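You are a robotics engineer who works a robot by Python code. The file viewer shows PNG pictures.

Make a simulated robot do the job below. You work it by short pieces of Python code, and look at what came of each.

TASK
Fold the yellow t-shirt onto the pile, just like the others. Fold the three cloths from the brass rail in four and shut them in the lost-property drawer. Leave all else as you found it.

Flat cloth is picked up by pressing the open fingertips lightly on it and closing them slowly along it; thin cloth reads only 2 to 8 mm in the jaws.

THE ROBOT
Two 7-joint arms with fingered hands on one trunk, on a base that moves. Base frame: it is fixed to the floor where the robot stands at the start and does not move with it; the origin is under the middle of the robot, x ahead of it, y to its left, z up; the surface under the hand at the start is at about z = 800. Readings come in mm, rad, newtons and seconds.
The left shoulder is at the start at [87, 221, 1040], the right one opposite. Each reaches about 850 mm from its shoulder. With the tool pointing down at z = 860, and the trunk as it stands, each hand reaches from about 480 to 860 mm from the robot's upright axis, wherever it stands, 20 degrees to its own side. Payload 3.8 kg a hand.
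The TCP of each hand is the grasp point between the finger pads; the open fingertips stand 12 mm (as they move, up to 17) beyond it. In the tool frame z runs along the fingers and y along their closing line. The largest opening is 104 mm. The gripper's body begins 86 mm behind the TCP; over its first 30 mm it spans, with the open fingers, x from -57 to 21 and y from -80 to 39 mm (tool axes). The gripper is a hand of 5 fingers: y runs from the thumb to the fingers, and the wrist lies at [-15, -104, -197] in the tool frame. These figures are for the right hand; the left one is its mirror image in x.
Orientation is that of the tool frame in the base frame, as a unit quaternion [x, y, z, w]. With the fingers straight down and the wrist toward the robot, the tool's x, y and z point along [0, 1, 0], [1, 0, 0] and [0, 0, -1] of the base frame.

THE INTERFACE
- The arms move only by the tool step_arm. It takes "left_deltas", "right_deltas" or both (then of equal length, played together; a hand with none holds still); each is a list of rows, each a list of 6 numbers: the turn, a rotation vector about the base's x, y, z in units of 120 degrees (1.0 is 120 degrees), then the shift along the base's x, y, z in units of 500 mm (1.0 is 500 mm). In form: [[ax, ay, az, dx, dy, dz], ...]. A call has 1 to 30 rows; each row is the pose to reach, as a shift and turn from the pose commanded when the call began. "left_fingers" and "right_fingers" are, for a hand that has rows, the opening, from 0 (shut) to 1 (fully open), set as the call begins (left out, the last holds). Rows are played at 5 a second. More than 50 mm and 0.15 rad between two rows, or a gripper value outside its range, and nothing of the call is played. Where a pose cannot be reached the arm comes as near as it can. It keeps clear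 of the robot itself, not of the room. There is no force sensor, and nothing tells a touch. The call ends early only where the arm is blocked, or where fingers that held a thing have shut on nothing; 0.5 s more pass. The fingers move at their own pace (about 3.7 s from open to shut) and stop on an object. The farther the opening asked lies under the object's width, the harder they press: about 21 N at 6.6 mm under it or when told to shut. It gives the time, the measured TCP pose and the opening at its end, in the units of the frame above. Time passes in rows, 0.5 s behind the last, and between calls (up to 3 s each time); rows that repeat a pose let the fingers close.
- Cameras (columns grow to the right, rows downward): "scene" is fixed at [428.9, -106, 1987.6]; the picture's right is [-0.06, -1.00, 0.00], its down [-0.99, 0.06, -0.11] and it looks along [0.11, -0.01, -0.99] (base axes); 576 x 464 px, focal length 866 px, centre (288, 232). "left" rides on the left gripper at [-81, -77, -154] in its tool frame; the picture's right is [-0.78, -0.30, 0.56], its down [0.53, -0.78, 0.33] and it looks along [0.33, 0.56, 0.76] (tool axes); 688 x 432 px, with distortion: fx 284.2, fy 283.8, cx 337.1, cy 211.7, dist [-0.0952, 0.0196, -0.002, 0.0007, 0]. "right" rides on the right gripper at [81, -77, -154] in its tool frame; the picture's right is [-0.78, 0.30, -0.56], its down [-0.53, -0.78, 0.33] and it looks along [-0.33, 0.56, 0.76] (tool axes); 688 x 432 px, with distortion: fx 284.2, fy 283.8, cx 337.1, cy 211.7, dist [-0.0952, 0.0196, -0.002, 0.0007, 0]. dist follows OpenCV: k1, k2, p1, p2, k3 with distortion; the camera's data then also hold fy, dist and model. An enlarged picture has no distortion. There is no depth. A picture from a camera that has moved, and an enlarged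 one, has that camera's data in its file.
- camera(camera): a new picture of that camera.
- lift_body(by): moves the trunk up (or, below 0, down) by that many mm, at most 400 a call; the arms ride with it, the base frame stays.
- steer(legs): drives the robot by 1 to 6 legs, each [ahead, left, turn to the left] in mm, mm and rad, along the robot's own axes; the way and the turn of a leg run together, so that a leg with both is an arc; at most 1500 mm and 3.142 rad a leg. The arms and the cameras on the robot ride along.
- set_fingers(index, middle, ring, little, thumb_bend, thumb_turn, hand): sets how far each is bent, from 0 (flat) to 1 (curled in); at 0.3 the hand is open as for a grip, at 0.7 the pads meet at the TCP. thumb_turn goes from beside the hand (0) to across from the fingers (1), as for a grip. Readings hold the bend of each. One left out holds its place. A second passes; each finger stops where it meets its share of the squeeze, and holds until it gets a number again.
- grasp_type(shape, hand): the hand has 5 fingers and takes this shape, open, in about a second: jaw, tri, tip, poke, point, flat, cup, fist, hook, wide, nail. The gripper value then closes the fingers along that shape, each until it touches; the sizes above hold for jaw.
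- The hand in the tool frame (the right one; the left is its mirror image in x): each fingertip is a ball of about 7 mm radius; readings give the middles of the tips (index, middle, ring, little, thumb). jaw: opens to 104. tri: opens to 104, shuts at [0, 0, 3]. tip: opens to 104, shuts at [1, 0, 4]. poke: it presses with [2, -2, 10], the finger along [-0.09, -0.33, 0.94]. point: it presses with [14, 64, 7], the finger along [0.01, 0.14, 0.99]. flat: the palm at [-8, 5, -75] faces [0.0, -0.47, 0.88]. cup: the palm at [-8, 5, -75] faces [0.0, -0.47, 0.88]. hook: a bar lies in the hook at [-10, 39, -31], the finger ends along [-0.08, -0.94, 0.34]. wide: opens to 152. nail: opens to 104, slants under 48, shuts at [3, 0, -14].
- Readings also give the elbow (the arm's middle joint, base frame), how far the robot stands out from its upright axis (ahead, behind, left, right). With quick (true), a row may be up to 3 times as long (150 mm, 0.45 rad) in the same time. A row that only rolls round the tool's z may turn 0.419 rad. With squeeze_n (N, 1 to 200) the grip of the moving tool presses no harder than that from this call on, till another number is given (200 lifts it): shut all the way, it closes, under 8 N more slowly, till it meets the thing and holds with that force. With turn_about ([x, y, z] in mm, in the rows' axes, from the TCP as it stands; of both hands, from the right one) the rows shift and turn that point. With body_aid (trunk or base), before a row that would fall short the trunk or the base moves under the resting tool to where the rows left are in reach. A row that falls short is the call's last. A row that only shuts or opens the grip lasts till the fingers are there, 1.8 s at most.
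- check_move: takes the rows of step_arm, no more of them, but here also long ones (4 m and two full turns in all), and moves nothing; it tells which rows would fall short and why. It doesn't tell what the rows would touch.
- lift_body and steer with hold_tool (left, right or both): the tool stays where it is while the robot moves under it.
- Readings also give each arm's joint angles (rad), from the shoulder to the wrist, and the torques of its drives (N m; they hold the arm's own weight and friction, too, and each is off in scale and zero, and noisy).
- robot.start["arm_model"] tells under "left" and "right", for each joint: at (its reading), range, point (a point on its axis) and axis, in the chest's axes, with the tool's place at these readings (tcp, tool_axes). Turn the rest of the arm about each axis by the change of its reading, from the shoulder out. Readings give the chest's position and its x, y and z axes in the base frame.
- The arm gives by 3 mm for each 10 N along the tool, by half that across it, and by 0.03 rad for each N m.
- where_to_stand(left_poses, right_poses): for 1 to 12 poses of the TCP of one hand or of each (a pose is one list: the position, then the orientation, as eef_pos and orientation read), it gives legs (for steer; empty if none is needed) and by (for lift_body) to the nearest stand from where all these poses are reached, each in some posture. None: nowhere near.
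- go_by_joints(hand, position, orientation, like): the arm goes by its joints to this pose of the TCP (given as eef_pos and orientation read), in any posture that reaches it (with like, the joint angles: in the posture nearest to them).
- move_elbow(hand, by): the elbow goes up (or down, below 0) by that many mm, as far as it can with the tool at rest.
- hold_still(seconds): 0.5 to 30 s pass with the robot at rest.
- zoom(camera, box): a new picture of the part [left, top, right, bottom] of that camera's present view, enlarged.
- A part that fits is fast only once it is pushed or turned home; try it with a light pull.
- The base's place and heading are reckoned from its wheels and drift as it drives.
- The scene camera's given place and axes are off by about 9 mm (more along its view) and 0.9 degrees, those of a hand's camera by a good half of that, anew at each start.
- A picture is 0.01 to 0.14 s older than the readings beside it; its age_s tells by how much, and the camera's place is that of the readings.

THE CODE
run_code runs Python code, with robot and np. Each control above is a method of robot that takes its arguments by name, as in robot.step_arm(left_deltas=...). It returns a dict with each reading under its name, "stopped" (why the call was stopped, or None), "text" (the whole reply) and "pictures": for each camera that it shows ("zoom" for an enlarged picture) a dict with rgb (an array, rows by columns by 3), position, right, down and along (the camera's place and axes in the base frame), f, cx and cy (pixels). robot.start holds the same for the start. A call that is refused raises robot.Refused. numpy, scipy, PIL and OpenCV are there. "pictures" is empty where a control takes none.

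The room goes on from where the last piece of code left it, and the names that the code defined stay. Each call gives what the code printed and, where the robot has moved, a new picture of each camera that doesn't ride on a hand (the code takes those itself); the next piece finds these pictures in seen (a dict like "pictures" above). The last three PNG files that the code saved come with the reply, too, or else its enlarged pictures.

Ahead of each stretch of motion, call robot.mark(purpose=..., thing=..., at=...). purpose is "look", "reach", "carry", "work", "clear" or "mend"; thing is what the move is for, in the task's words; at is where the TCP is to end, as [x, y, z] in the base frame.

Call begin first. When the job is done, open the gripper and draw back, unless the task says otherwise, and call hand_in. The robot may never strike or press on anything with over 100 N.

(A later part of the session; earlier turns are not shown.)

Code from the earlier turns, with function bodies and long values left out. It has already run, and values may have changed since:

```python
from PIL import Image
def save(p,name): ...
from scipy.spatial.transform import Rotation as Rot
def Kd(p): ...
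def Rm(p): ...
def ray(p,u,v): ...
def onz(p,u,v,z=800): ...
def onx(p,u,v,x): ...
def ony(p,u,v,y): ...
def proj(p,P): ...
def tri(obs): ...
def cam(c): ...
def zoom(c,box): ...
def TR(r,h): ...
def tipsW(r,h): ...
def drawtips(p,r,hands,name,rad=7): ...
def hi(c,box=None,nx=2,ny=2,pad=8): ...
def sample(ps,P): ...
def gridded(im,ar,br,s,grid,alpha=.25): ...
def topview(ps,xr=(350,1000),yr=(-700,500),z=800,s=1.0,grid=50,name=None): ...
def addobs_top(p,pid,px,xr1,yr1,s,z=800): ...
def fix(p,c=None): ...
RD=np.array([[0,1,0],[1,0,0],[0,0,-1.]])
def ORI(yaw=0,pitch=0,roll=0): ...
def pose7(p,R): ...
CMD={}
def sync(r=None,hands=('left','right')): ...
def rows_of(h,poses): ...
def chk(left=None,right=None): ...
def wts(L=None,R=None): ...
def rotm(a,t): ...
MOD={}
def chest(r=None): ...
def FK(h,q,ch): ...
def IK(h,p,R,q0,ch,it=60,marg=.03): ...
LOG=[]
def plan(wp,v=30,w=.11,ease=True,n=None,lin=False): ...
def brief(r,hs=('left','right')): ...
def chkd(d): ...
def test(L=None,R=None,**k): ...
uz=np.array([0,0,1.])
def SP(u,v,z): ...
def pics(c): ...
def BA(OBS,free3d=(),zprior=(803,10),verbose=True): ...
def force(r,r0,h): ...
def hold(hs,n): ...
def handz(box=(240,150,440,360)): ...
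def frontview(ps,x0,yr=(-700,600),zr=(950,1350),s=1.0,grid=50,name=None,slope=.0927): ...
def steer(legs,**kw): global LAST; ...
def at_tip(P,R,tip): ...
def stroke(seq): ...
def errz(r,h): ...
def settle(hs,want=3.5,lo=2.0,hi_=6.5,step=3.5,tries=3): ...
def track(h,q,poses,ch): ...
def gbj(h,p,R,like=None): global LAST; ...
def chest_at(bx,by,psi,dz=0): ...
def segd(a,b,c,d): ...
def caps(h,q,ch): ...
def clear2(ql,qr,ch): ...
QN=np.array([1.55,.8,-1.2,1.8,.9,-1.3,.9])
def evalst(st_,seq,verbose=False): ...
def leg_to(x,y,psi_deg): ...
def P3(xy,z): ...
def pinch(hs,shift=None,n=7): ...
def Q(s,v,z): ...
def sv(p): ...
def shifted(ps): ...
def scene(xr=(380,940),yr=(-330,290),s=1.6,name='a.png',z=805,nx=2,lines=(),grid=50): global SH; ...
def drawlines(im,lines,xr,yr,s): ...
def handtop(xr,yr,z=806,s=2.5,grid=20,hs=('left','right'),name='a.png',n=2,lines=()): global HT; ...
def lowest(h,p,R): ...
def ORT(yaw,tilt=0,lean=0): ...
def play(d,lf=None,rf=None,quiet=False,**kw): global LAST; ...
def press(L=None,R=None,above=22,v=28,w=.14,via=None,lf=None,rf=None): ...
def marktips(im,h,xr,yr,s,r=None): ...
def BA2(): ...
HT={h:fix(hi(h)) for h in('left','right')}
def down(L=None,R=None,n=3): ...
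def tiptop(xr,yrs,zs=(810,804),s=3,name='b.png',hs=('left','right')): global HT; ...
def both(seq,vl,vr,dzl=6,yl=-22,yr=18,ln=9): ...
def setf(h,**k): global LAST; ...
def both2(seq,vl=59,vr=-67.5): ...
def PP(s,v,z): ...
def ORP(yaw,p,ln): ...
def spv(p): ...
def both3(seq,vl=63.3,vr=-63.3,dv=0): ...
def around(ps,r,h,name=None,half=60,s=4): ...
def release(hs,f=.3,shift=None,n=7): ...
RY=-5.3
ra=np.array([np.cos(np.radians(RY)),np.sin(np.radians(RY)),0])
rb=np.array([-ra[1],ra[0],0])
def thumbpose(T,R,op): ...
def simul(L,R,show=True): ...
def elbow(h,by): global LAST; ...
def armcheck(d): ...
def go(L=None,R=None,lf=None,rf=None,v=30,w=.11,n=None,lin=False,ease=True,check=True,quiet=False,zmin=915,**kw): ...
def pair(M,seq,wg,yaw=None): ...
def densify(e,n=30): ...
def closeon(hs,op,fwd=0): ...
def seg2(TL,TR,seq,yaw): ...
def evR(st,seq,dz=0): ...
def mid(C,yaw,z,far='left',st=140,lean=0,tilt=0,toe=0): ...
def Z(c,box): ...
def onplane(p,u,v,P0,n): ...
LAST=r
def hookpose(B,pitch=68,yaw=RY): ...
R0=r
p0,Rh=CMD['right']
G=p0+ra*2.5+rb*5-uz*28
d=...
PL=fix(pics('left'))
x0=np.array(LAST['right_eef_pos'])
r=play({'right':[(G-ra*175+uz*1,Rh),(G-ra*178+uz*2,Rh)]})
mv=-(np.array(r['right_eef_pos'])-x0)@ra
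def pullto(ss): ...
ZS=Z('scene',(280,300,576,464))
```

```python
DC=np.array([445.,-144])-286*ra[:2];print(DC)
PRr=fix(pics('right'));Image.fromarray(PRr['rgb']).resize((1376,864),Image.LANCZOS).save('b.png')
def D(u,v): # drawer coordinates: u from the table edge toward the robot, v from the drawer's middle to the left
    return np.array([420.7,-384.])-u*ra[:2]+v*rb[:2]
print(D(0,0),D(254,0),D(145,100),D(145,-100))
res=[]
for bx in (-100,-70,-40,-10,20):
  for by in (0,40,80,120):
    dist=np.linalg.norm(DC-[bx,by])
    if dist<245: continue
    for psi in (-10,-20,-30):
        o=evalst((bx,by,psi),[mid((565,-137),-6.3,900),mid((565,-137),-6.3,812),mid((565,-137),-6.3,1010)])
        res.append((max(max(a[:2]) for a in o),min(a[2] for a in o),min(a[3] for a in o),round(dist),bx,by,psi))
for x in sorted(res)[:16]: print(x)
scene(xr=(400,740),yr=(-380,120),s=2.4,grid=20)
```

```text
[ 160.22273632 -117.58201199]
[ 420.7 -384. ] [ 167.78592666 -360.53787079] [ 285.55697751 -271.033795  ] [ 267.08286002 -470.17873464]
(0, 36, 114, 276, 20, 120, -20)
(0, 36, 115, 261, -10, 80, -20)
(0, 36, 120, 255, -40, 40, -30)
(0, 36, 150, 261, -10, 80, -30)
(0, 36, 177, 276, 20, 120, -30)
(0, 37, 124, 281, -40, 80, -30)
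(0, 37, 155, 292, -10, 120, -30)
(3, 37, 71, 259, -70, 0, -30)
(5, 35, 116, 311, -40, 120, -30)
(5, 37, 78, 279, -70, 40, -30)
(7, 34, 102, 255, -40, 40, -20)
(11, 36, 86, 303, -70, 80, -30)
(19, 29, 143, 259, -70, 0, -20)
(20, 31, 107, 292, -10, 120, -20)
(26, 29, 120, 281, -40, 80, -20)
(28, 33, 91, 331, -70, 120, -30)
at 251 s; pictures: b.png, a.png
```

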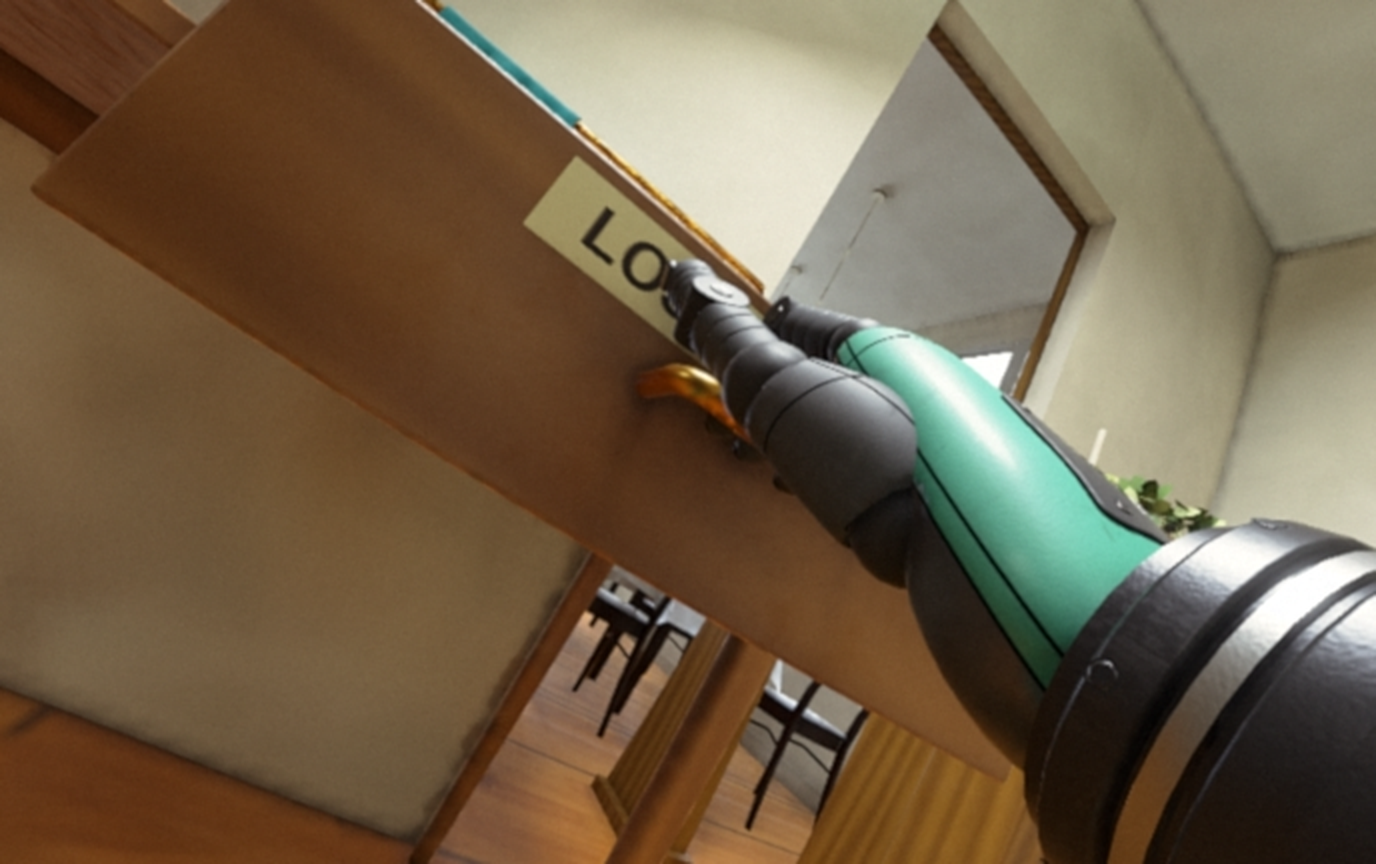

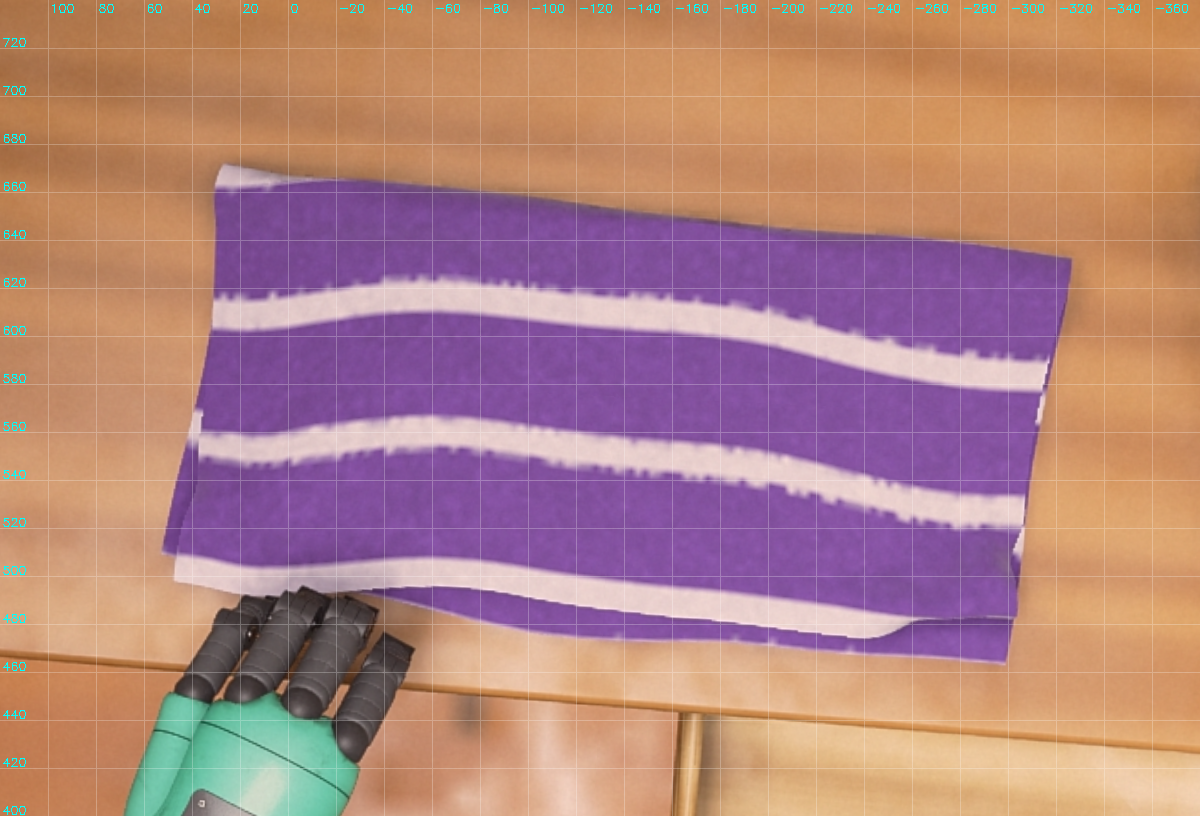

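```python
def dist_drawer(b):
    d=np.array(b,float)-D(0,0);u=-d@ra[:2];v=d@rb[:2]
    return np.hypot(max(0,u-290),max(0,abs(v)-240))
def layseq(v0,v1,u=145,lean=20,zf=655,L=177):
    s=np.sign(v0-v1)
    return [mid(D(u,v0),RY,1000),mid(D(u,v0),RY,zf+L+5),mid(D(u,(v0+v1)/2),RY,zf+L/2+25,lean=s*lean/2),mid(D(u,v1),RY,zf+22,lean=s*lean)]
res=[]
for bx in (-220,-180,-140,-100,-60,-20):
  for by in (-120,-80,-40,0,40,80,120):
    dist=dist_drawer((bx,by))
    if dist<250 or dist>400: continue
    for psi in (-20,-30,-40,-50):
        o=evalst((bx,by,psi),layseq(190,15))
        res.append((max(max(a[:2]) for a in o),min(a[2] for a in o),min(a[3] for a in o),round(dist),bx,by,psi))
for x in sorted(res,key=lambda a:(a[0],-a[2]))[:25]: print(x)
```

```text
(0, 37, 159, 370, -180, 40, -40)
(0, 37, 149, 382, -220, -40, -30)
(0, 37, 138, 354, -180, 0, -40)
(0, 37, 137, 392, -220, 0, -40)
(0, 36, 136, 322, -100, 80, -50)
(0, 37, 135, 334, -140, 40, -50)
(0, 37, 134, 334, -140, 40, -40)
(0, 37, 134, 320, -60, 120, -50)
(0, 37, 133, 354, -180, 0, -30)
(0, 37, 130, 376, -220, -80, -30)
(0, 37, 129, 382, -220, -40, -40)
(0, 36, 129, 322, -100, 80, -40)
(0, 37, 118, 376, -220, -80, -40)
(0, 37, 117, 372, -220, -120, -20)
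(0, 37, 116, 343, -180, -40, -30)
(0, 37, 114, 343, -180, -40, -40)
(0, 37, 111, 372, -220, -120, -30)
(0, 37, 110, 299, -100, 40, -50)
(0, 37, 109, 317, -140, 0, -40)
(0, 37, 109, 295, -20, 120, -50)
(0, 37, 106, 292, -60, 80, -50)
(0, 37, 106, 295, -20, 120, -40)
(0, 36, 105, 317, -140, 0, -50)
(0, 36, 104, 299, -100, 40, -40)
(0, 37, 102, 317, -140, 0, -30)
at 251 s; pictures: none, as the robot has not moved
```

```python
def remap(pose,frm,to):
    """pose as wanted at stand `frm` -> the same pose relative to the robot at stand `to`"""
    Rz=Rot.from_euler('z',to[2]-frm[2],degrees=True)
    return (Rz.apply(pose[0]-np.array([frm[0],frm[1],0]))+np.array([to[0],to[1],0]),Rz*pose[1])
def stand():
    b=LAST['robot x, y, heading'];return (b[0],b[1],float(np.degrees(b[2])))
SP=(-30,90,-28)
HOOKED=(np.array(LAST['right_eef_pos']),CMD['right'][1],stand())
pc=np.array(LAST['right_eef_pos']);pc[2]=CMD['right'][0][2]
L1,R1=[remap(a,SP,stand()) for a in mid((570,-137.5),-7,885,st=126)]
print(L1[0],R1[0])
Rw=[(pc+ra*3+uz*3,Rh),(pc+ra*2+uz*40,Rh),(pc-ra*25+uz*150,ORI(0,55)),(np.array([170,-335,880.]),ORI(20,30))]
test(R=Rw+[R1],L=[CMD['left']]*4+[L1])
simul([CMD['left']]*4+[L1],Rw+[R1])
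print(LAST['left_joint angles'],LAST['right_joint angles'])
```

```text
[ 548.13043232 -177.50208862  888.        ] [ 422.32430449 -170.51508639  882.        ]
24 rows: right hand would fall short: row 6, 7, 8, 9, 10, 11, 12, 13, 14, 15, 16, 17, 18, 19, 20, 21, 22, 23, 24 (row 6: joint 4 at its end (1 is at the shoulder); short by 6.0 mm and 0.017 rad; another posture of the arm reaches the last pose; with body_aid the robot looks for a place from which the rows are in reach)
ik [  0. 101.] clear [32. 65.] min z elbow/wrist [1010.  985.  914.  642.] elbows [ 334.  152. 1041.] [ 116. -366. 1049.]
[1.477, 1.349, -1.408, 2.473, 0.213, -1.119, 1.436] [0.689, 1.211, -1.805, 1.89, -1.822, -1.468, 2.546]
at 251 s; pictures: scene
```

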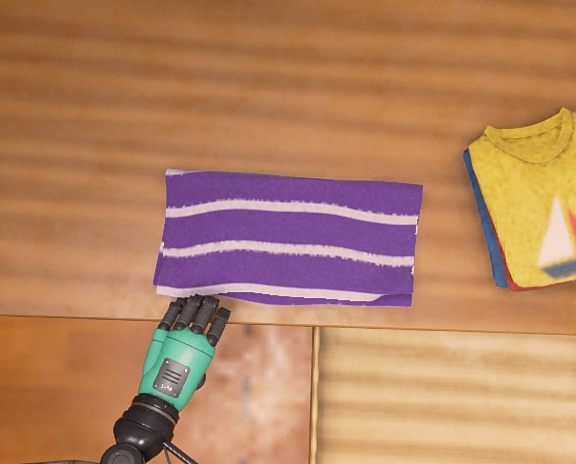

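```python
ch=chest();q=np.array(LAST['right_joint angles']);P=FK('right',q,ch)[2];print(P.round())
for q4 in (2.51,2.2,1.9):
    qq=q.copy();qq[3]=q4;P2=FK('right',qq,ch)[2];print(q4,np.linalg.norm(P2[5]-P2[1]).round())
for Rw in ([(pc+ra*3+uz*3,Rh),(pc+ra*2+uz*40,Rh),(pc-ra*8+uz*135,ORI(RY,62)),(np.array([250,-340,835.]),ORI(5,45)),(np.array([370,-270,875.]),ORI(45,15))],
           [(pc+ra*3+uz*3,Rh),(pc+ra*2+uz*40,Rh),(pc-ra*10+uz*125,ORI(RY,60)),(np.array([230,-360,825.]),ORI(0,42)),(np.array([350,-300,865.]),ORI(35,18))]):
    test(R=Rw+[R1],L=[CMD['left']]*5+[L1]);simul([CMD['left']]*5+[L1],Rw+[R1])
    print([ (a[0].round(),(a[0]+a[1].apply([-15,-104,-197])).round()) for a in Rw])
```

```text
[[-112. -162. 1040.]
 [-141. -225. 1040.]
 [-163. -304. 1012.]
 [-208. -483.  918.]
 [-176. -452.  819.]
 [ -98. -335.  645.]
 [ -45. -339.  659.]]
2.51 251.0
2.2 335.0
1.9 410.0
31 rows: right hand would fall short: row 7, 8 (row 7: joint 4 at its end (1 is at the shoulder); short by 6.0 mm and 0.017 rad; another posture of the arm reaches the last pose; with body_aid the robot looks for a place from which the rows are in reach)
ik [ 0. 24.] clear [18. 56.] min z elbow/wrist [1010.  985.  914.  642.] elbows [ 334.  152. 1041.] [ 114. -364. 1080.]
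[(array([ 128., -338.,  664.]), array([ -94., -332.,  642.])), (array([ 127., -337.,  701.]), array([ -95., -332.,  679.])), (array([ 117., -337.,  796.]), array([-106., -331.,  797.])), (array([ 250., -340.,  835.]), array([  39., -373.,  901.])), (array([ 370., -270.,  875.]), array([ 274., -388., 1038.]))]
29 rows: right hand would fall short: row 7, 8, 9 (row 7: joint 4 at its end (1 is at the shoulder); short by 19.0 mm and 0.052 rad; another posture of the arm reaches the last pose; with body_aid the robot looks for a place from which the rows are in reach)
ik [ 0. 27.] clear [22. 56.] min z elbow/wrist [1010.  985.  914.  642.] elbows [ 334.  152. 1041.] [ 116. -366. 1047.]
[(array([ 128., -338.,  664.]), array([ -94., -332.,  642.])), (array([ 127., -337.,  701.]), array([ -95., -332.,  679.])), (array([ 115., -336.,  786.]), array([-108., -331.,  795.])), (array([ 230., -360.,  825.]), array([  21., -375.,  902.])), (array([ 350., -300.,  865.]), array([ 228., -404., 1020.]))]
at 251 s; pictures: scene
```

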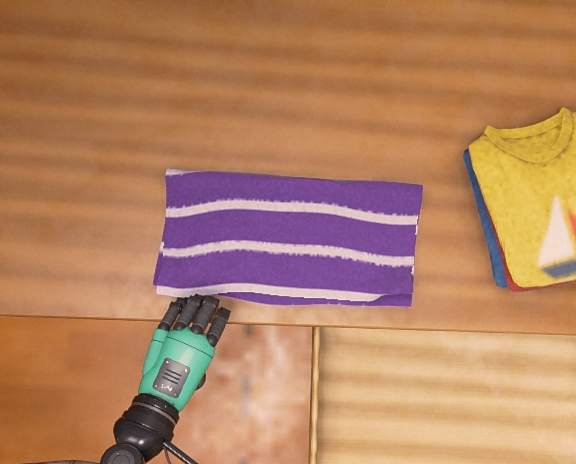

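```python
HP=[((7,5,4),8),((-11,5,4),8),((-43,8,-12),8),((0,-9,3),8),((0,-35,3),9),((0,35,3),9),((-10,55,-35),12),((-45,35,-70),14),((-40,0,-110),20),((10,-45,-70),18),((0,-65,-105),22),((81,-77,-154),28),((-15,-104,-197),55)]
def boxd(P,u0,u1,v0,v1,z0,z1):
    d=P[...,:2]-D(0,0);u=-d@ra[:2];v=d@rb[:2];z=P[...,2]
    e=np.stack([np.maximum(u0-u,u-u1),np.maximum(v0-v,v-v1),np.maximum(z0-z,z-z1)],-1)
    return np.linalg.norm(np.maximum(e,0),axis=-1)+np.minimum(e.max(-1),0)
BOX={'front':(254,284,-240,240,645,770),'lwall':(0,260,211,223,645,760),'rwall':(0,260,-223,-211,645,760),'table':(-600,0,-330,1070,770,800),'pile':(-310,-60,-240,20,800,878)}
def roomclear(d,pts=HP,boxes=BOX):
    out={}
    for h in d:
        s=1 if h=='right' else -1;A=np.array([[s*a[0],a[1],a[2]] for a,_ in pts],float);rad=np.array([b for _,b in pts])
        W=np.array([p+R.apply(A) for p,R in d[h]])
        o={}
        for k,b in boxes.items():
            c=boxd(W,*b)-rad;i=np.unravel_index(c.argmin(),c.shape);o[k]=(round(float(c.min())),int(i[0]),int(i[1]))
        out[h]=o
    return out
Rw=[(pc+ra*3+uz*3,Rh),(pc+ra*2+uz*42,Rh),(np.array([112,-392,795.]),ORI(RY,62)),(np.array([235,-415,845.]),ORI(8,44)),(np.array([365,-315,885.]),ORI(48,15))]
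test(R=Rw+[R1],L=[CMD['left']]*5+[L1]);simul([CMD['left']]*5+[L1],Rw+[R1])
d=plan({'right':Rw+[R1]});print(roomclear({'right':d['right'][4:]}))
```

```text
31 rows: right hand would fall short: row 11, 12, 13, 14, 15, 16 (row 11: joint 7 at its end (1 is at the shoulder); short by 5.0 mm and 0.017 rad; another posture of the arm reaches the last pose; with body_aid the robot looks for a place from which the rows are in reach)
ik [ 0. 15.] clear [22. 91.] min z elbow/wrist [1010.  985.  914.  642.] elbows [ 334.  152. 1041.] [ 122. -346.  991.]
{'right': {'front': (9, 0, 0), 'lwall': (110, 21, 0), 'rwall': (135, 3, 2), 'table': (70, 21, 1), 'pile': (80, 14, 2)}}
at 251 s; pictures: scene
```

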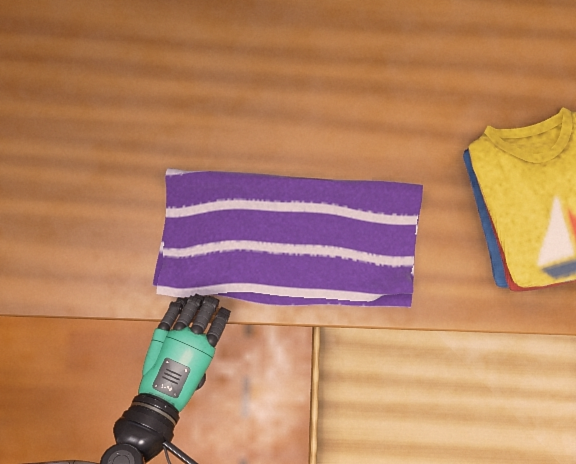

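```python
for a,b,c in [((108,-385,795,-12,58),(235,-410,845,-12,35),(360,-320,885,25,8)),((108,-385,795,-15,58),(235,-410,845,-20,30),(370,-320,885,15,5)),((110,-380,795,-12,60),(250,-390,850,-15,35),(375,-300,885,30,5))]:
    Rw=[(pc+ra*3+uz*3,Rh),(pc+ra*2+uz*42,Rh)]+[(np.array(k[:3],float),ORI(k[3],k[4])) for k in (a,b,c)]
    test(R=Rw+[R1],L=[CMD['left']]*5+[L1]);simul([CMD['left']]*5+[L1],Rw+[R1])
    d=plan({'right':Rw+[R1]});print(roomclear({'right':d['right'][5:]}))
```

```text
31 rows: right hand would fall short: row 7, 8, 9, 10, 11, 12, 13, 14, 15, 16 (row 7: joint 4 at its end (1 is at the shoulder); short by 6.0 mm and 0.035 rad; another posture of the arm reaches the last pose; with body_aid the robot looks for a place from which the rows are in reach)
ik [ 0. 47.] clear [21. 79.] min z elbow/wrist [1010.  985.  914.  642.] elbows [ 334.  152. 1041.] [ 119. -359. 1016.]
{'right': {'front': (15, 2, 4), 'lwall': (110, 23, 0), 'rwall': (141, 2, 2), 'table': (70, 23, 1), 'pile': (81, 14, 2)}}
30 rows: right hand would fall short: row 7, 8, 9, 10, 11, 12, 13, 14, 15, 16, 17, 18, 19, 20, 21, 22, 23 (row 7: joint 4 at its end (1 is at the shoulder); short by 15.0 mm and 0.087 rad; another posture of the arm reaches the last pose; with body_aid the robot looks for a place from which the rows are in reach)
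ik [ 0. 78.] clear [20. 75.] min z elbow/wrist [1010.  985.  914.  642.] elbows [ 334.  152. 1041.] [ 118. -362. 1026.]
{'right': {'front': (16, 2, 4), 'lwall': (110, 24, 0), 'rwall': (142, 2, 2), 'table': (70, 24, 1), 'pile': (76, 14, 2)}}
32 rows: right hand would fall short: row 7, 8, 9, 10, 11, 12, 13, 14, 15, 16, 17, 18, 19, 20 (row 7: joint 4 at its end (1 is at the shoulder); short by 9.0 mm and 0.035 rad; another posture of the arm reaches the last pose; with body_aid the robot looks for a place from which the rows are in reach)
ik [ 0. 66.] clear [18. 79.] min z elbow/wrist [1010.  985.  914.  642.] elbows [ 334.  152. 1041.] [ 117. -365. 1036.]
{'right': {'front': (16, 2, 4), 'lwall': (110, 24, 0), 'rwall': (154, 2, 2), 'table': (70, 24, 1), 'pile': (80, 15, 2)}}
at 251 s; pictures: scene
```

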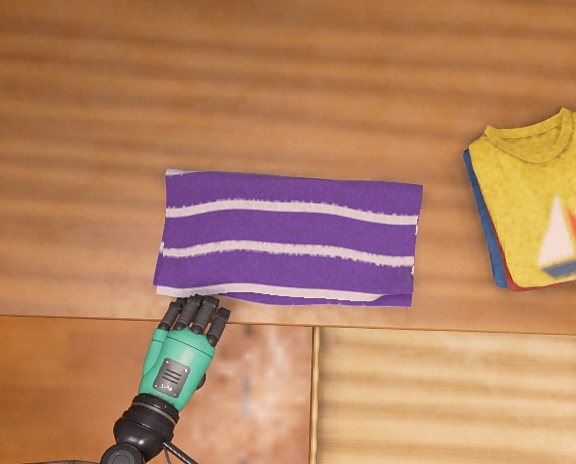

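```python
def jpath(h,q0,q1,n=6):
    ch=chest();out=[]
    for t in np.linspace(0,1,n+1)[1:]:
        p,Rm_,P,A=FK(h,q0+(q1-q0)*t,ch);out.append((p,Rot.from_matrix(Rm_)))
    return out
def ypr(R):
    e=(R*Rot.from_matrix(RD).inv()).as_euler('ZYX',degrees=True);return np.round([e[0],-e[1],e[2]])
ch=chest();q=np.array(LAST['right_joint angles'])
Rw0=[(pc+ra*3+uz*3,Rh),(pc+ra*2+uz*42,Rh),(np.array([112,-392,795.]),ORI(RY,62))]
for a in Rw0: q,e,an=IK('right',*a,q,ch)
q1,e,an=IK('right',*R1,QN,ch);print(q.round(2),q1.round(2),e,an)
jp=jpath('right',q,q1,6)
for p,R in jp: print(p.round(),ypr(R))
Rw=Rw0+jp[:-1]
test(R=Rw+[R1],L=[CMD['left']]*len(Rw)+[L1]);simul([CMD['left']]*len(Rw)+[L1],Rw+[R1])
d=plan({'right':Rw+[R1]});print(roomclear({'right':d['right'][5:]}))
```

```text
[ 0.82  1.77 -1.73  2.35 -1.77 -1.2   2.68] [ 1.72  0.14 -1.18  0.97  1.84 -1.52 -1.11] 0.10100023960683295 0.00014372353492589777
[ 179. -529.  758.] [ -2.  55. -37.]
[ 223. -609.  725.] [-15.  35. -51.]
[ 269. -601.  700.] [-23.   6. -52.]
[ 330. -507.  705.] [ -6. -24. -39.]
[ 392. -353.  764.] [ 42. -29.  -7.]
[ 422. -171.  882.] [87. -0. -0.]
47 rows: every row is in reach
ik [0. 0.] clear [15. 85.] min z elbow/wrist [1010.  985.  914.  642.] elbows [ 334.  152. 1041.] [ 122. -347.  992.]
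{'right': {'front': (-39, 9, 11), 'lwall': (61, 33, 5), 'rwall': (-14, 16, 6), 'table': (-29, 25, 7), 'pile': (10, 27, 7)}}
at 251 s; pictures: scene
```

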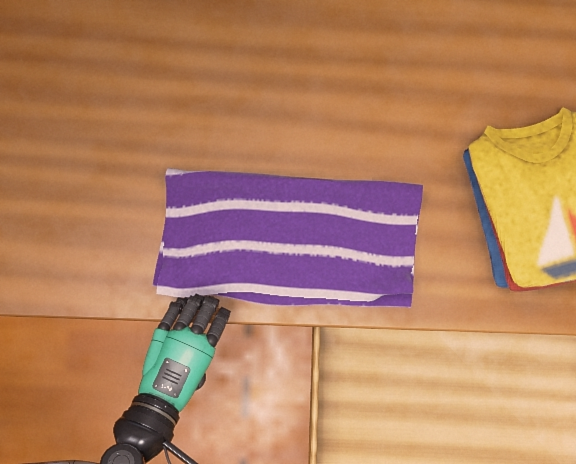

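```python
def follow(h,rows,q0=None,ch=None):
    ch=ch or chest();q=np.array(LAST[h+'_joint angles'] if q0 is None else q0);Q=[];E=0
    for a in rows:
        q,e,an=IK(h,*a,q,ch,it=25);Q.append(q);E=max(E,e+an*200)
    Q=np.array(Q);rg=MOD[h][1]
    return E,np.minimum(Q-rg[:,0],rg[:,1]-Q).min(0),Q
out=[]
for y3 in (-392,-410):
 for (x4,y4,yaw4,p4,r4) in [(260,-430,8,40,-20),(280,-420,5,40,-15),(260,-450,10,35,-25),(300,-400,10,42,-12),(260,-440,15,30,-20)]:
  for (x5,y5,yaw5,p5,r5) in [(390,-320,45,10,-10),(400,-300,45,15,-10),(385,-330,40,5,-10)]:
    Rw=[(pc+ra*3+uz*3,Rh),(pc+ra*2+uz*42,Rh),(np.array([112,y3,795.]),ORI(RY,62,-5)),(np.array([x4,y4,850.]),ORI(yaw4,p4,r4)),(np.array([x5,y5,890.]),ORI(yaw5,p5,r5))]
    d=plan({'right':Rw+[R1]});E,m,Q=follow('right',d['right'])
    rc=roomclear({'right':d['right'][6:]})['right']
    out.append((round(E),round(m.min(),2),len(d['right']),min(v[0] for v in rc.values()),y3,(x4,y4,yaw4,p4,r4),(x5,y5,yaw5,p5,r5),Rw,Q[-1].round(2)))
out.sort(key=lambda a:(a[0],-a[1]))
for o in out[:6]:
    print(o[:7],o[8]);test(R=o[7]+[R1])
```

```text
(0, np.float64(0.07), 29, 11, -410, (300, -400, 10, 42, -12), (390, -320, 45, 10, -10)) [ 1.93  0.18 -1.58  0.97  2.23 -1.36 -1.2 ]
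29 rows: every row is in reach
(0, np.float64(0.07), 29, 11, -410, (300, -400, 10, 42, -12), (400, -300, 45, 15, -10)) [ 1.95  0.18 -1.63  0.97  2.28 -1.34 -1.21]
29 rows: every row is in reach
(0, np.float64(0.07), 29, 9, -410, (300, -400, 10, 42, -12), (385, -330, 40, 5, -10)) [ 1.88  0.18 -1.5   0.97  2.14 -1.39 -1.17]
29 rows: every row is in reach
(0, np.float64(0.06), 28, 12, -410, (260, -450, 10, 35, -25), (390, -320, 45, 10, -10)) [ 1.73  0.14 -1.19  0.97  1.85 -1.52 -1.12]
28 rows: every row is in reach
(0, np.float64(0.06), 28, 12, -410, (260, -450, 10, 35, -25), (400, -300, 45, 15, -10)) [ 1.74  0.15 -1.22  0.97  1.88 -1.5  -1.12]
28 rows: every row is in reach
(0, np.float64(0.06), 28, 11, -410, (260, -450, 10, 35, -25), (385, -330, 40, 5, -10)) [ 1.7   0.14 -1.15  0.97  1.81 -1.54 -1.11]
28 rows: every row is in reach
at 251 s; pictures: scene
```

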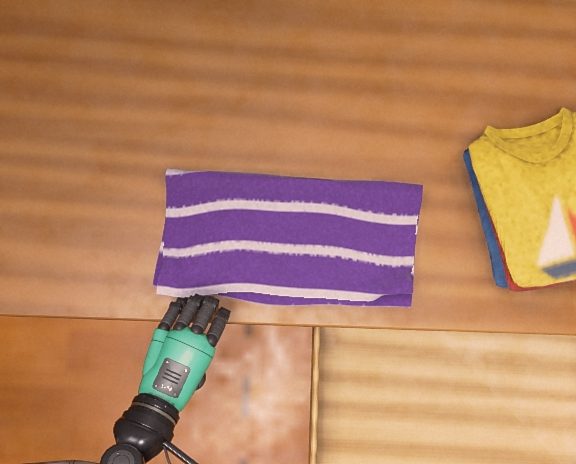

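```python
Ra=[(pc+ra*3+uz*3,Rh),(pc+ra*2+uz*42,Rh),(np.array([112,-412,803.]),ORI(RY,62,-5)),(np.array([260,-450,868.]),ORI(10,35,-25))]
Rb=[(np.array([392,-320,895.]),ORI(45,10,-10)),R1]
test(R=Ra+Rb)
robot.mark(purpose='clear',thing='drawer handle',at=[260,-450,868])
r=go(R=Ra,zmin=0)
print(r['right_joint angles'])
robot.mark(purpose='reach',thing='purple cloth, its midline',at=[508,-129,812])
r=robot.grasp_type(shape='jaw',hand='right');LAST=r;LOG.append(r['text']);print(r['right_fingertips'])
Lb=[(np.array([520,-90,895.]),ORI(-62,15)),L1]
test(L=Lb,R=Rb);simul(Lb,Rb)
```

```text
28 rows: every row is in reach
t=254.2
 right [ 260.  -449.3  869.2] err [0.  0.7 1.2] rot 0.007 w 35.2
[0.86, 1.644, -0.894, 2.381, -0.119, -0.515, 1.276]
[[6.5, 59.0, 1.8], [-11.2, 57.0, 3.9], [-28.1, 57.3, 1.1], [-43.6, 50.3, -16.5], [5.8, -53.9, 2.5]]
17 rows: every row is in reach
ik [0. 0.] clear [ 32. 135.] min z elbow/wrist [1014.  990.  968.  968.] elbows [ 333.  151. 1042.] [ 120. -353. 1006.]
at 255 s; pictures: scene
```

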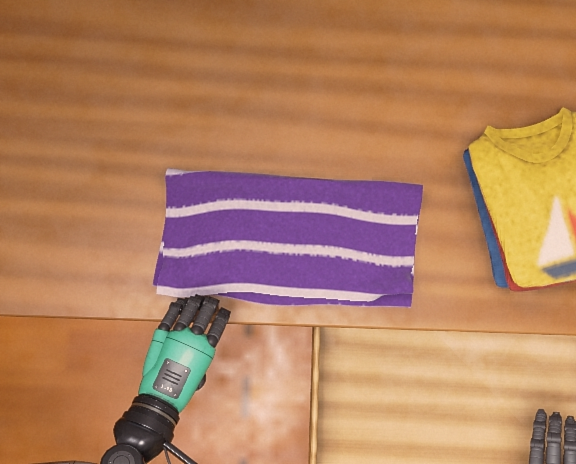

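```python
PRr=fix(hi('right'))  # the drawer, seen on the way
r=go(L=Lb,R=Rb,lf=.4,rf=.4)
print(r['left_joint angles'],r['right_joint angles'])
steer([leg_to(*SP)])
HL=fix(pics('left'));HR=fix(pics('right'))
Image.fromarray(np.vstack([HL['rgb'],HR['rgb']])).resize((1032,1296),Image.LANCZOS).save('b.png')
scene(xr=(400,740),yr=(-380,120),s=2.4,grid=20)
```

```text
t=259.3
 left [ 549.2 -178.1  887.5] err [ 1.1 -0.6 -0.5] rot 0.003 w 39.7
 right [ 422.4 -169.8  882.8] err [0.1 0.7 0.8] rot 0.001 w 41.9
[1.81, 0.422, -1.318, 0.86, 1.847, -1.272, -0.813] [1.67, 0.115, -1.082, 0.965, 1.744, -1.569, -1.108]
steer None [-31.9, 88.4, -0.5] [632.0, -148.2, 888.2] [505.9, -131.8, 882.7] [760.0, 380.0, 390.0, 330.0]
at 261 s; pictures: scene, b.png, a.png
```

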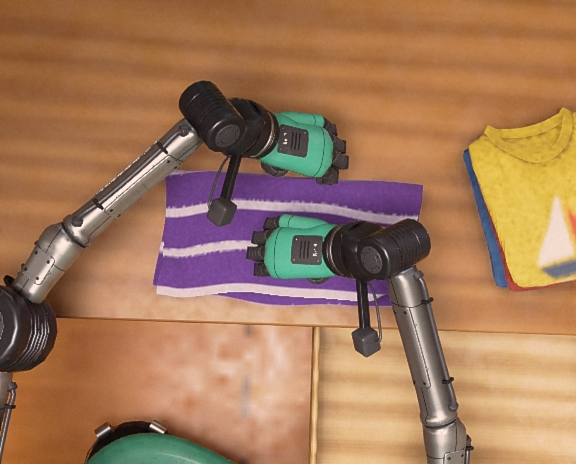

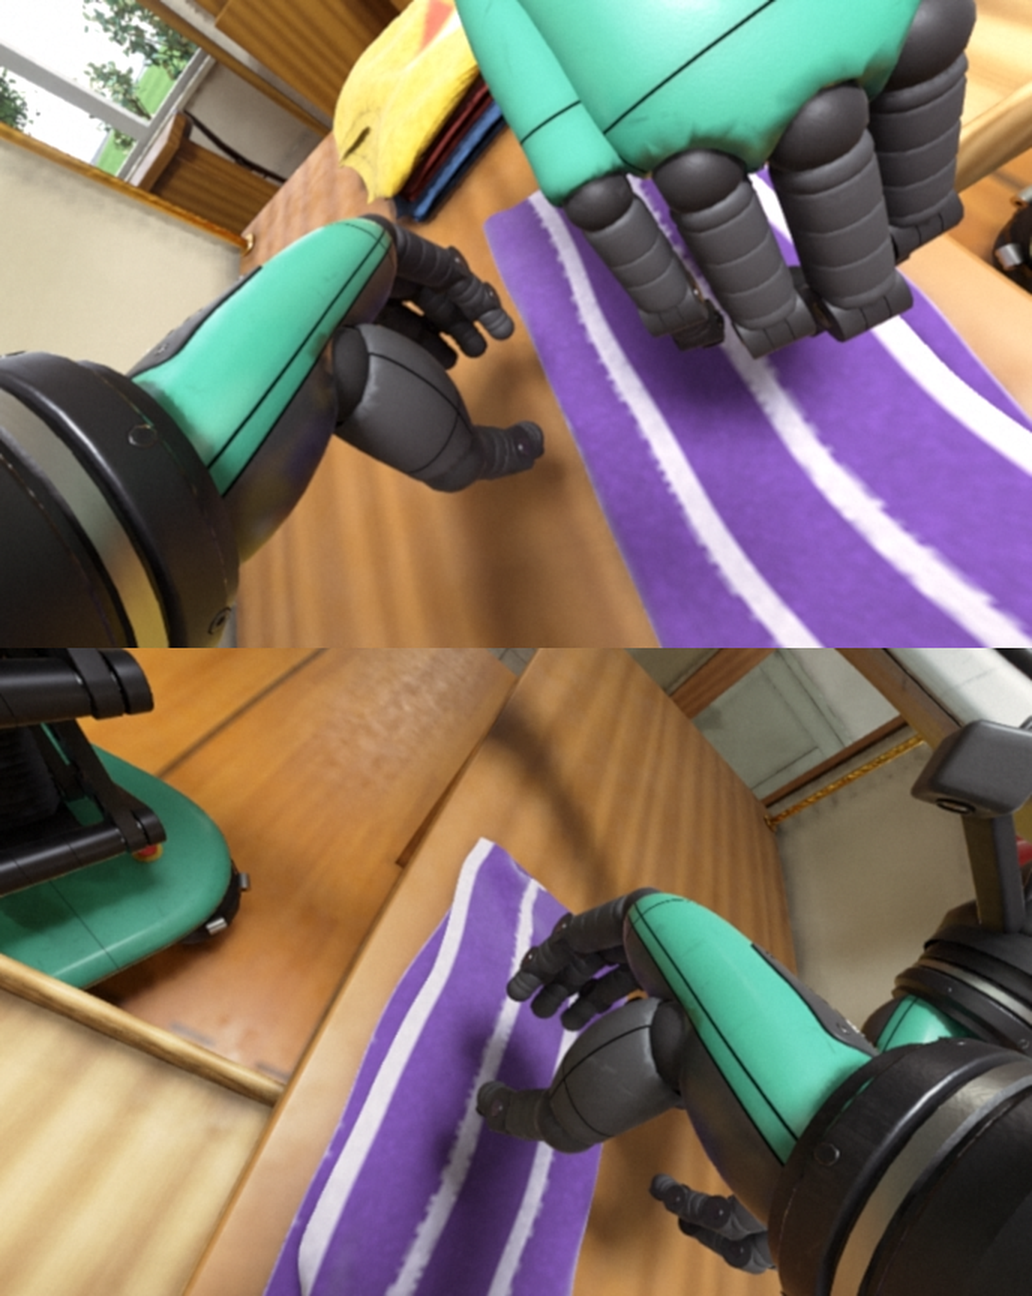

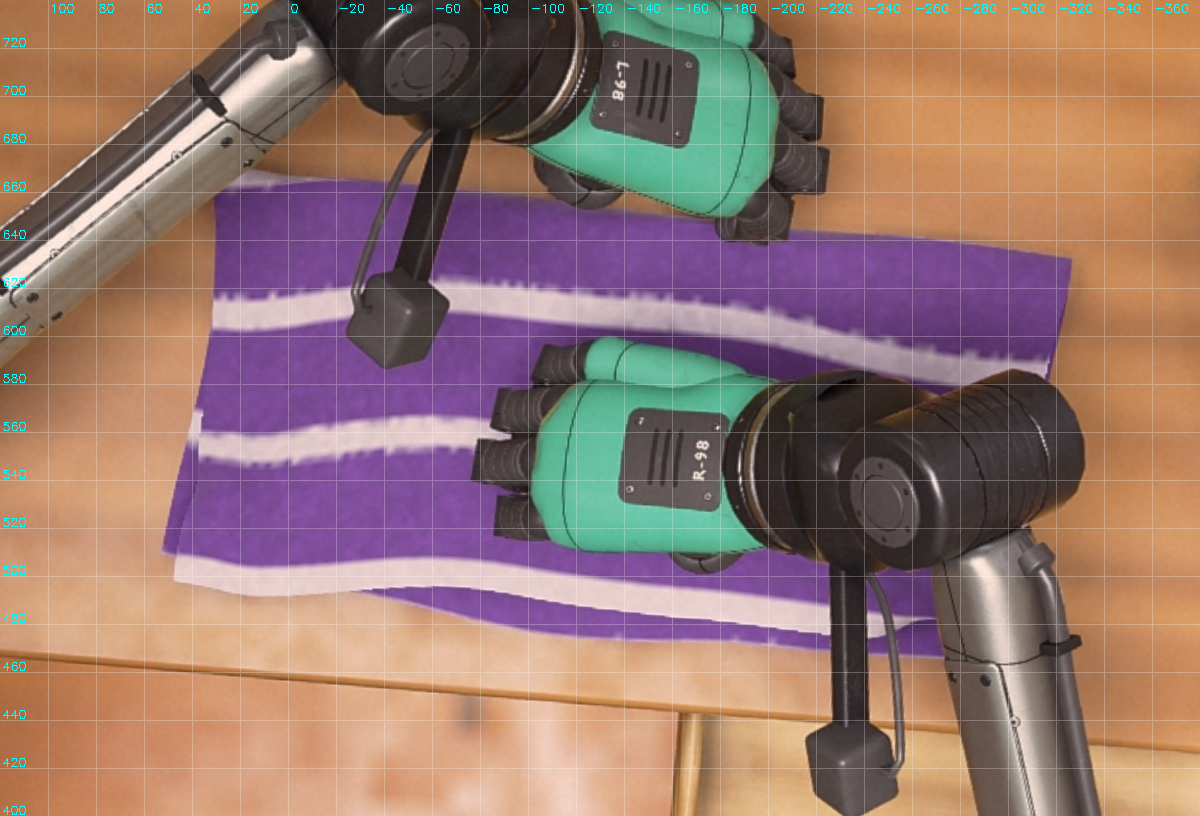

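```python
handtop(xr=(440,700),yr=[(-350,-60),(-230,70)],z=805,s=2.3,grid=20)
print('right-far corner by left cam',onz(HL,484/1.5,221/1.5,806),' left-near by right cam',onz(HR,482/1.5,(838-648)/1.5,806))
im=topview(PRr,xr=(80,500),yr=(-650,-80),z=655,s=2,grid=50);Image.fromarray(im).save('b.png')
```

```text
right-far corner by left cam [ 619.53124278 -329.13889491  806.        ]  left-near by right cam [483.99496943  53.47050609 806.        ]
at 261 s; pictures: a.png, b.png
```

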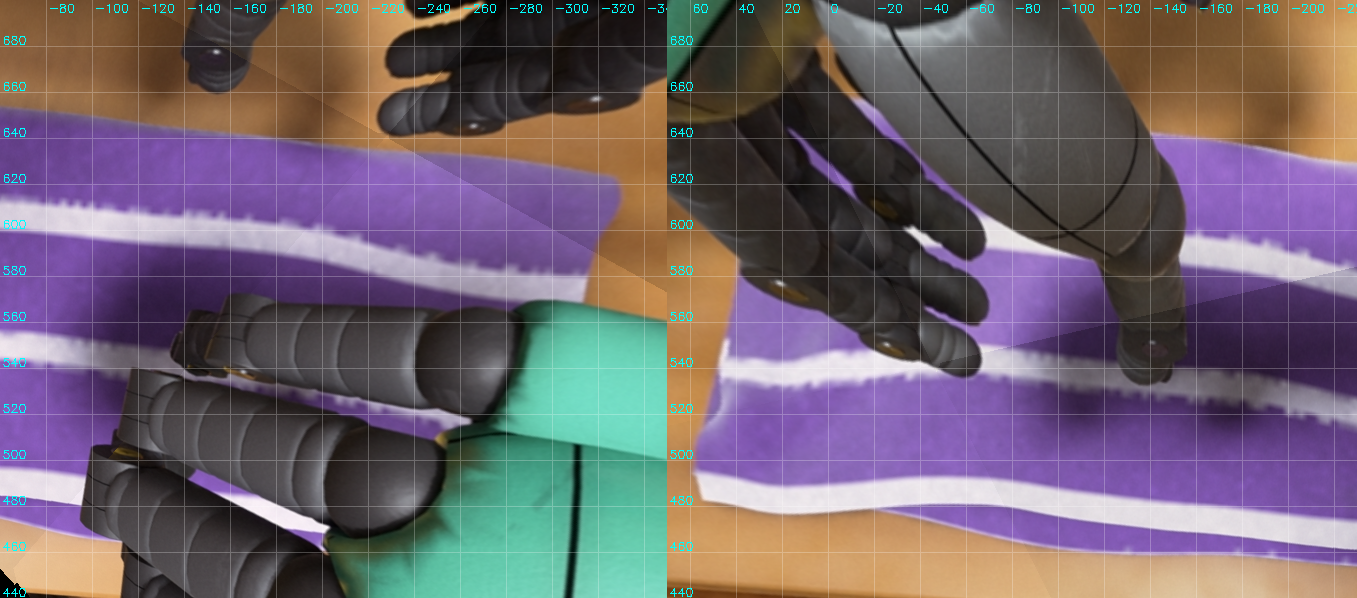

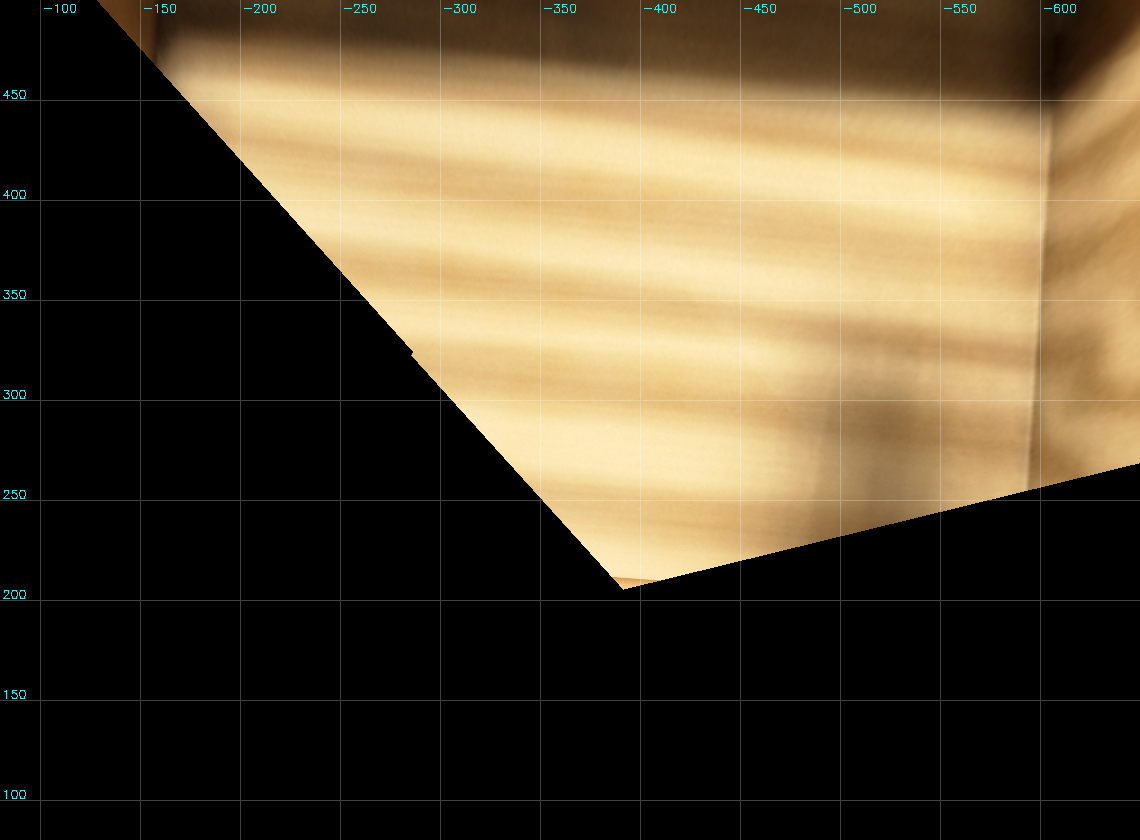

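```python
import cv2
def reg(hp,xr,yr,zh,zs=807,m=24,s=2,sp=None,show=None):
    A=topview(sp or SH,xr=xr,yr=yr,z=zs,s=s,grid=0);B=topview(hp,xr=(xr[0]-m,xr[1]+m),yr=(yr[0]-m,yr[1]+m),z=zh,s=s,grid=0)
    def g(a):
        a=a.astype(np.float32).sum(2);a=cv2.GaussianBlur(a,(0,0),1.5);return a-cv2.GaussianBlur(a,(0,0),8)
    c=cv2.matchTemplate(g(B),g(A),cv2.TM_CCOEFF_NORMED);j,i=np.unravel_index(c.argmax(),c.shape)
    if show: Image.fromarray(np.vstack([A,B[j:j+A.shape[0],i:i+A.shape[1]]])).save(show)
    return (m-j/s,m-i/s,round(float(c.max()),2))
for zh in (806,810): print('left',zh,reg(HT['left'],(592,630),(-230,-85),zh,s=4,show='a.png'))
for zh in (804,808): print('right',zh,reg(HT['right'],(466,512),(-200,-20),zh,s=4,show='b.png'),reg(HT['right'],(470,540),(-30,62),zh,s=4))
```

```text
left 806 (np.float64(-9.75), np.float64(2.75), 0.89)
left 810 (np.float64(-10.25), np.float64(4.0), 0.88)
right 804 (np.float64(-13.75), np.float64(7.0), 0.84) (np.float64(-14.5), np.float64(9.5), 0.74)
right 808 (np.float64(-15.25), np.float64(2.5), 0.81) (np.float64(-15.75), np.float64(5.5), 0.75)
at 261 s; pictures: a.png, b.png
```

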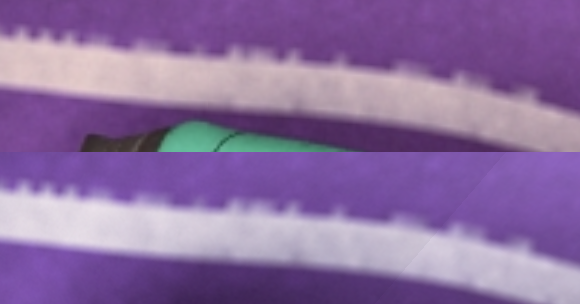

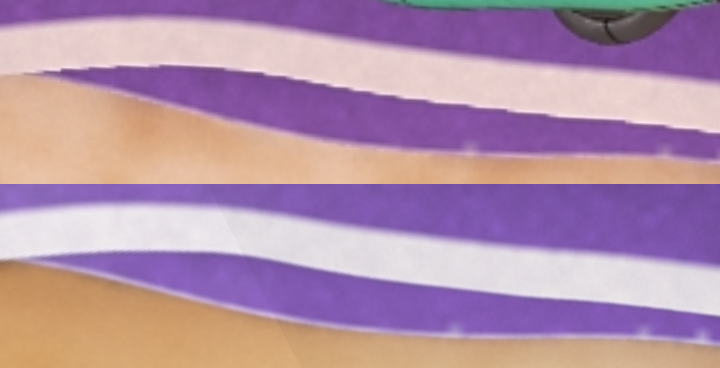

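```python
RL=ORI(-97);RR=ORI(83)
robot.mark(purpose='reach',thing='purple cloth, its midline',at=[494,-123,810])
R0=LAST
r=press(L=((622,-142),815.5,RL),R=((494,-123),809.5,RR))
print(force(r,R0,'left').round(1),force(r,R0,'right').round(1))
print(tipsW(r,'left').round(),tipsW(r,'right').round())
handz()
```

```text
t=263.3
 left [ 622.4 -141.8  817.3] err [0.4 0.2 3.4] rot 0.008 w 41.3
 right [ 493.7 -122.2  811.4] err [-0.3  0.8  3.6] rot 0.007 w 41.5
[ 1.9 -1.   5.9] [ 0.3 -1.3  6.6]
[[ 614. -169.  814.]
 [ 630. -170.  813.]
 [ 646. -173.  817.]
 [ 661. -178.  830.]
 [ 627. -114.  814.]] [[ 492.  -95.  807.]
 [ 509.  -96.  807.]
 [ 525.  -99.  812.]
 [ 540.  -98.  824.]
 [ 490. -151.  809.]]
at 263 s; pictures: scene, 920_zoom.png, 921_zoom.png
```

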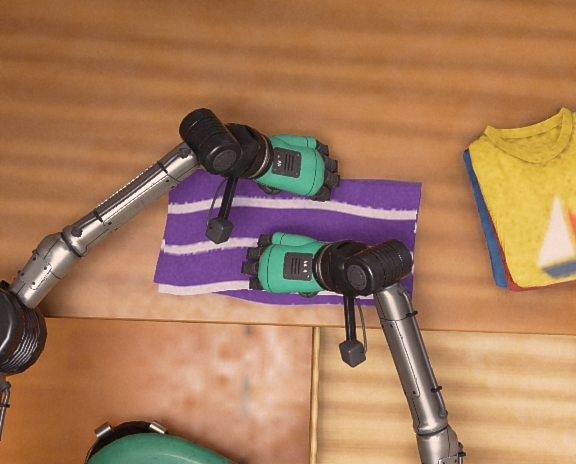

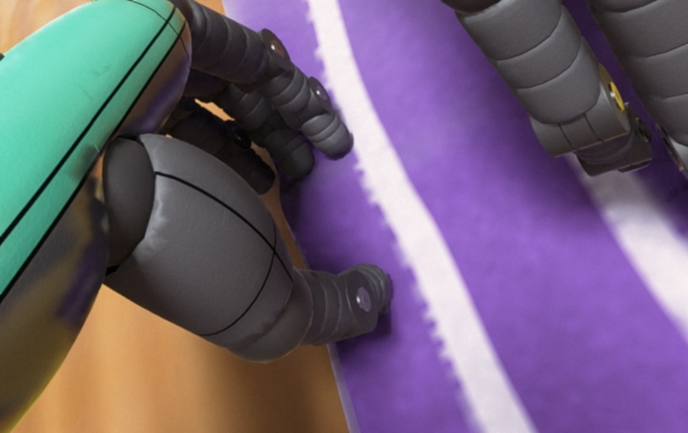

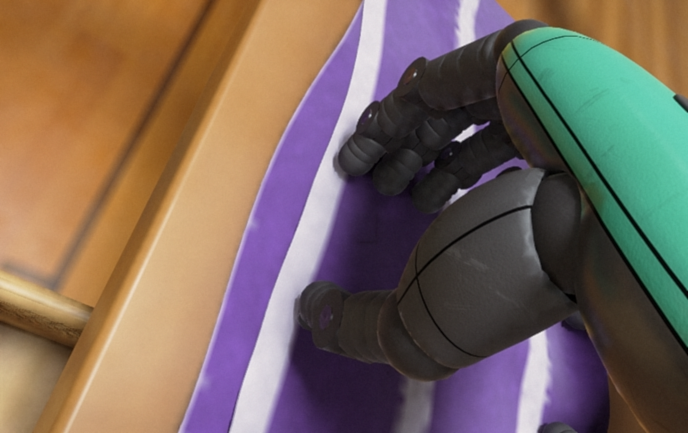

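```python
robot.mark(purpose='work',thing='fold the purple cloth in four',at=[494,-123,1000])
r=pinch(['left','right'],n=8)
print(r['left_gripper_width'],r['right_gripper_width'])
pl,prr=CMD['left'][0],CMD['right'][0]
r=play({'left':[(pl+uz*z,RL) for z in (6,16,32,48)],'right':[(prr+uz*z,RR) for z in (6,16,32,48)]})
HL=fix(pics('left'));HR=fix(pics('right'))
Image.fromarray(np.vstack([HL['rgb'],HR['rgb']])).resize((1032,1296),Image.LANCZOS).save('b.png')
```

```text
t=266.8
 left [ 620.8 -142.4  819.1] err [-1.2 -0.4  5.2] rot 0.006 w 0.0
 right [ 494.  -121.4  812.1] err [0.  1.6 4.3] rot 0.009 w 0.0
0.0 0.0
t=268.1
 left [ 621.9 -141.7  862. ] err [-0.1  0.3  0.1] rot 0.005 w 0.0
 right [ 494.6 -123.3  855.8] err [ 0.6 -0.3  0. ] rot 0.003 w 0.0
at 268 s; pictures: scene, b.png
```

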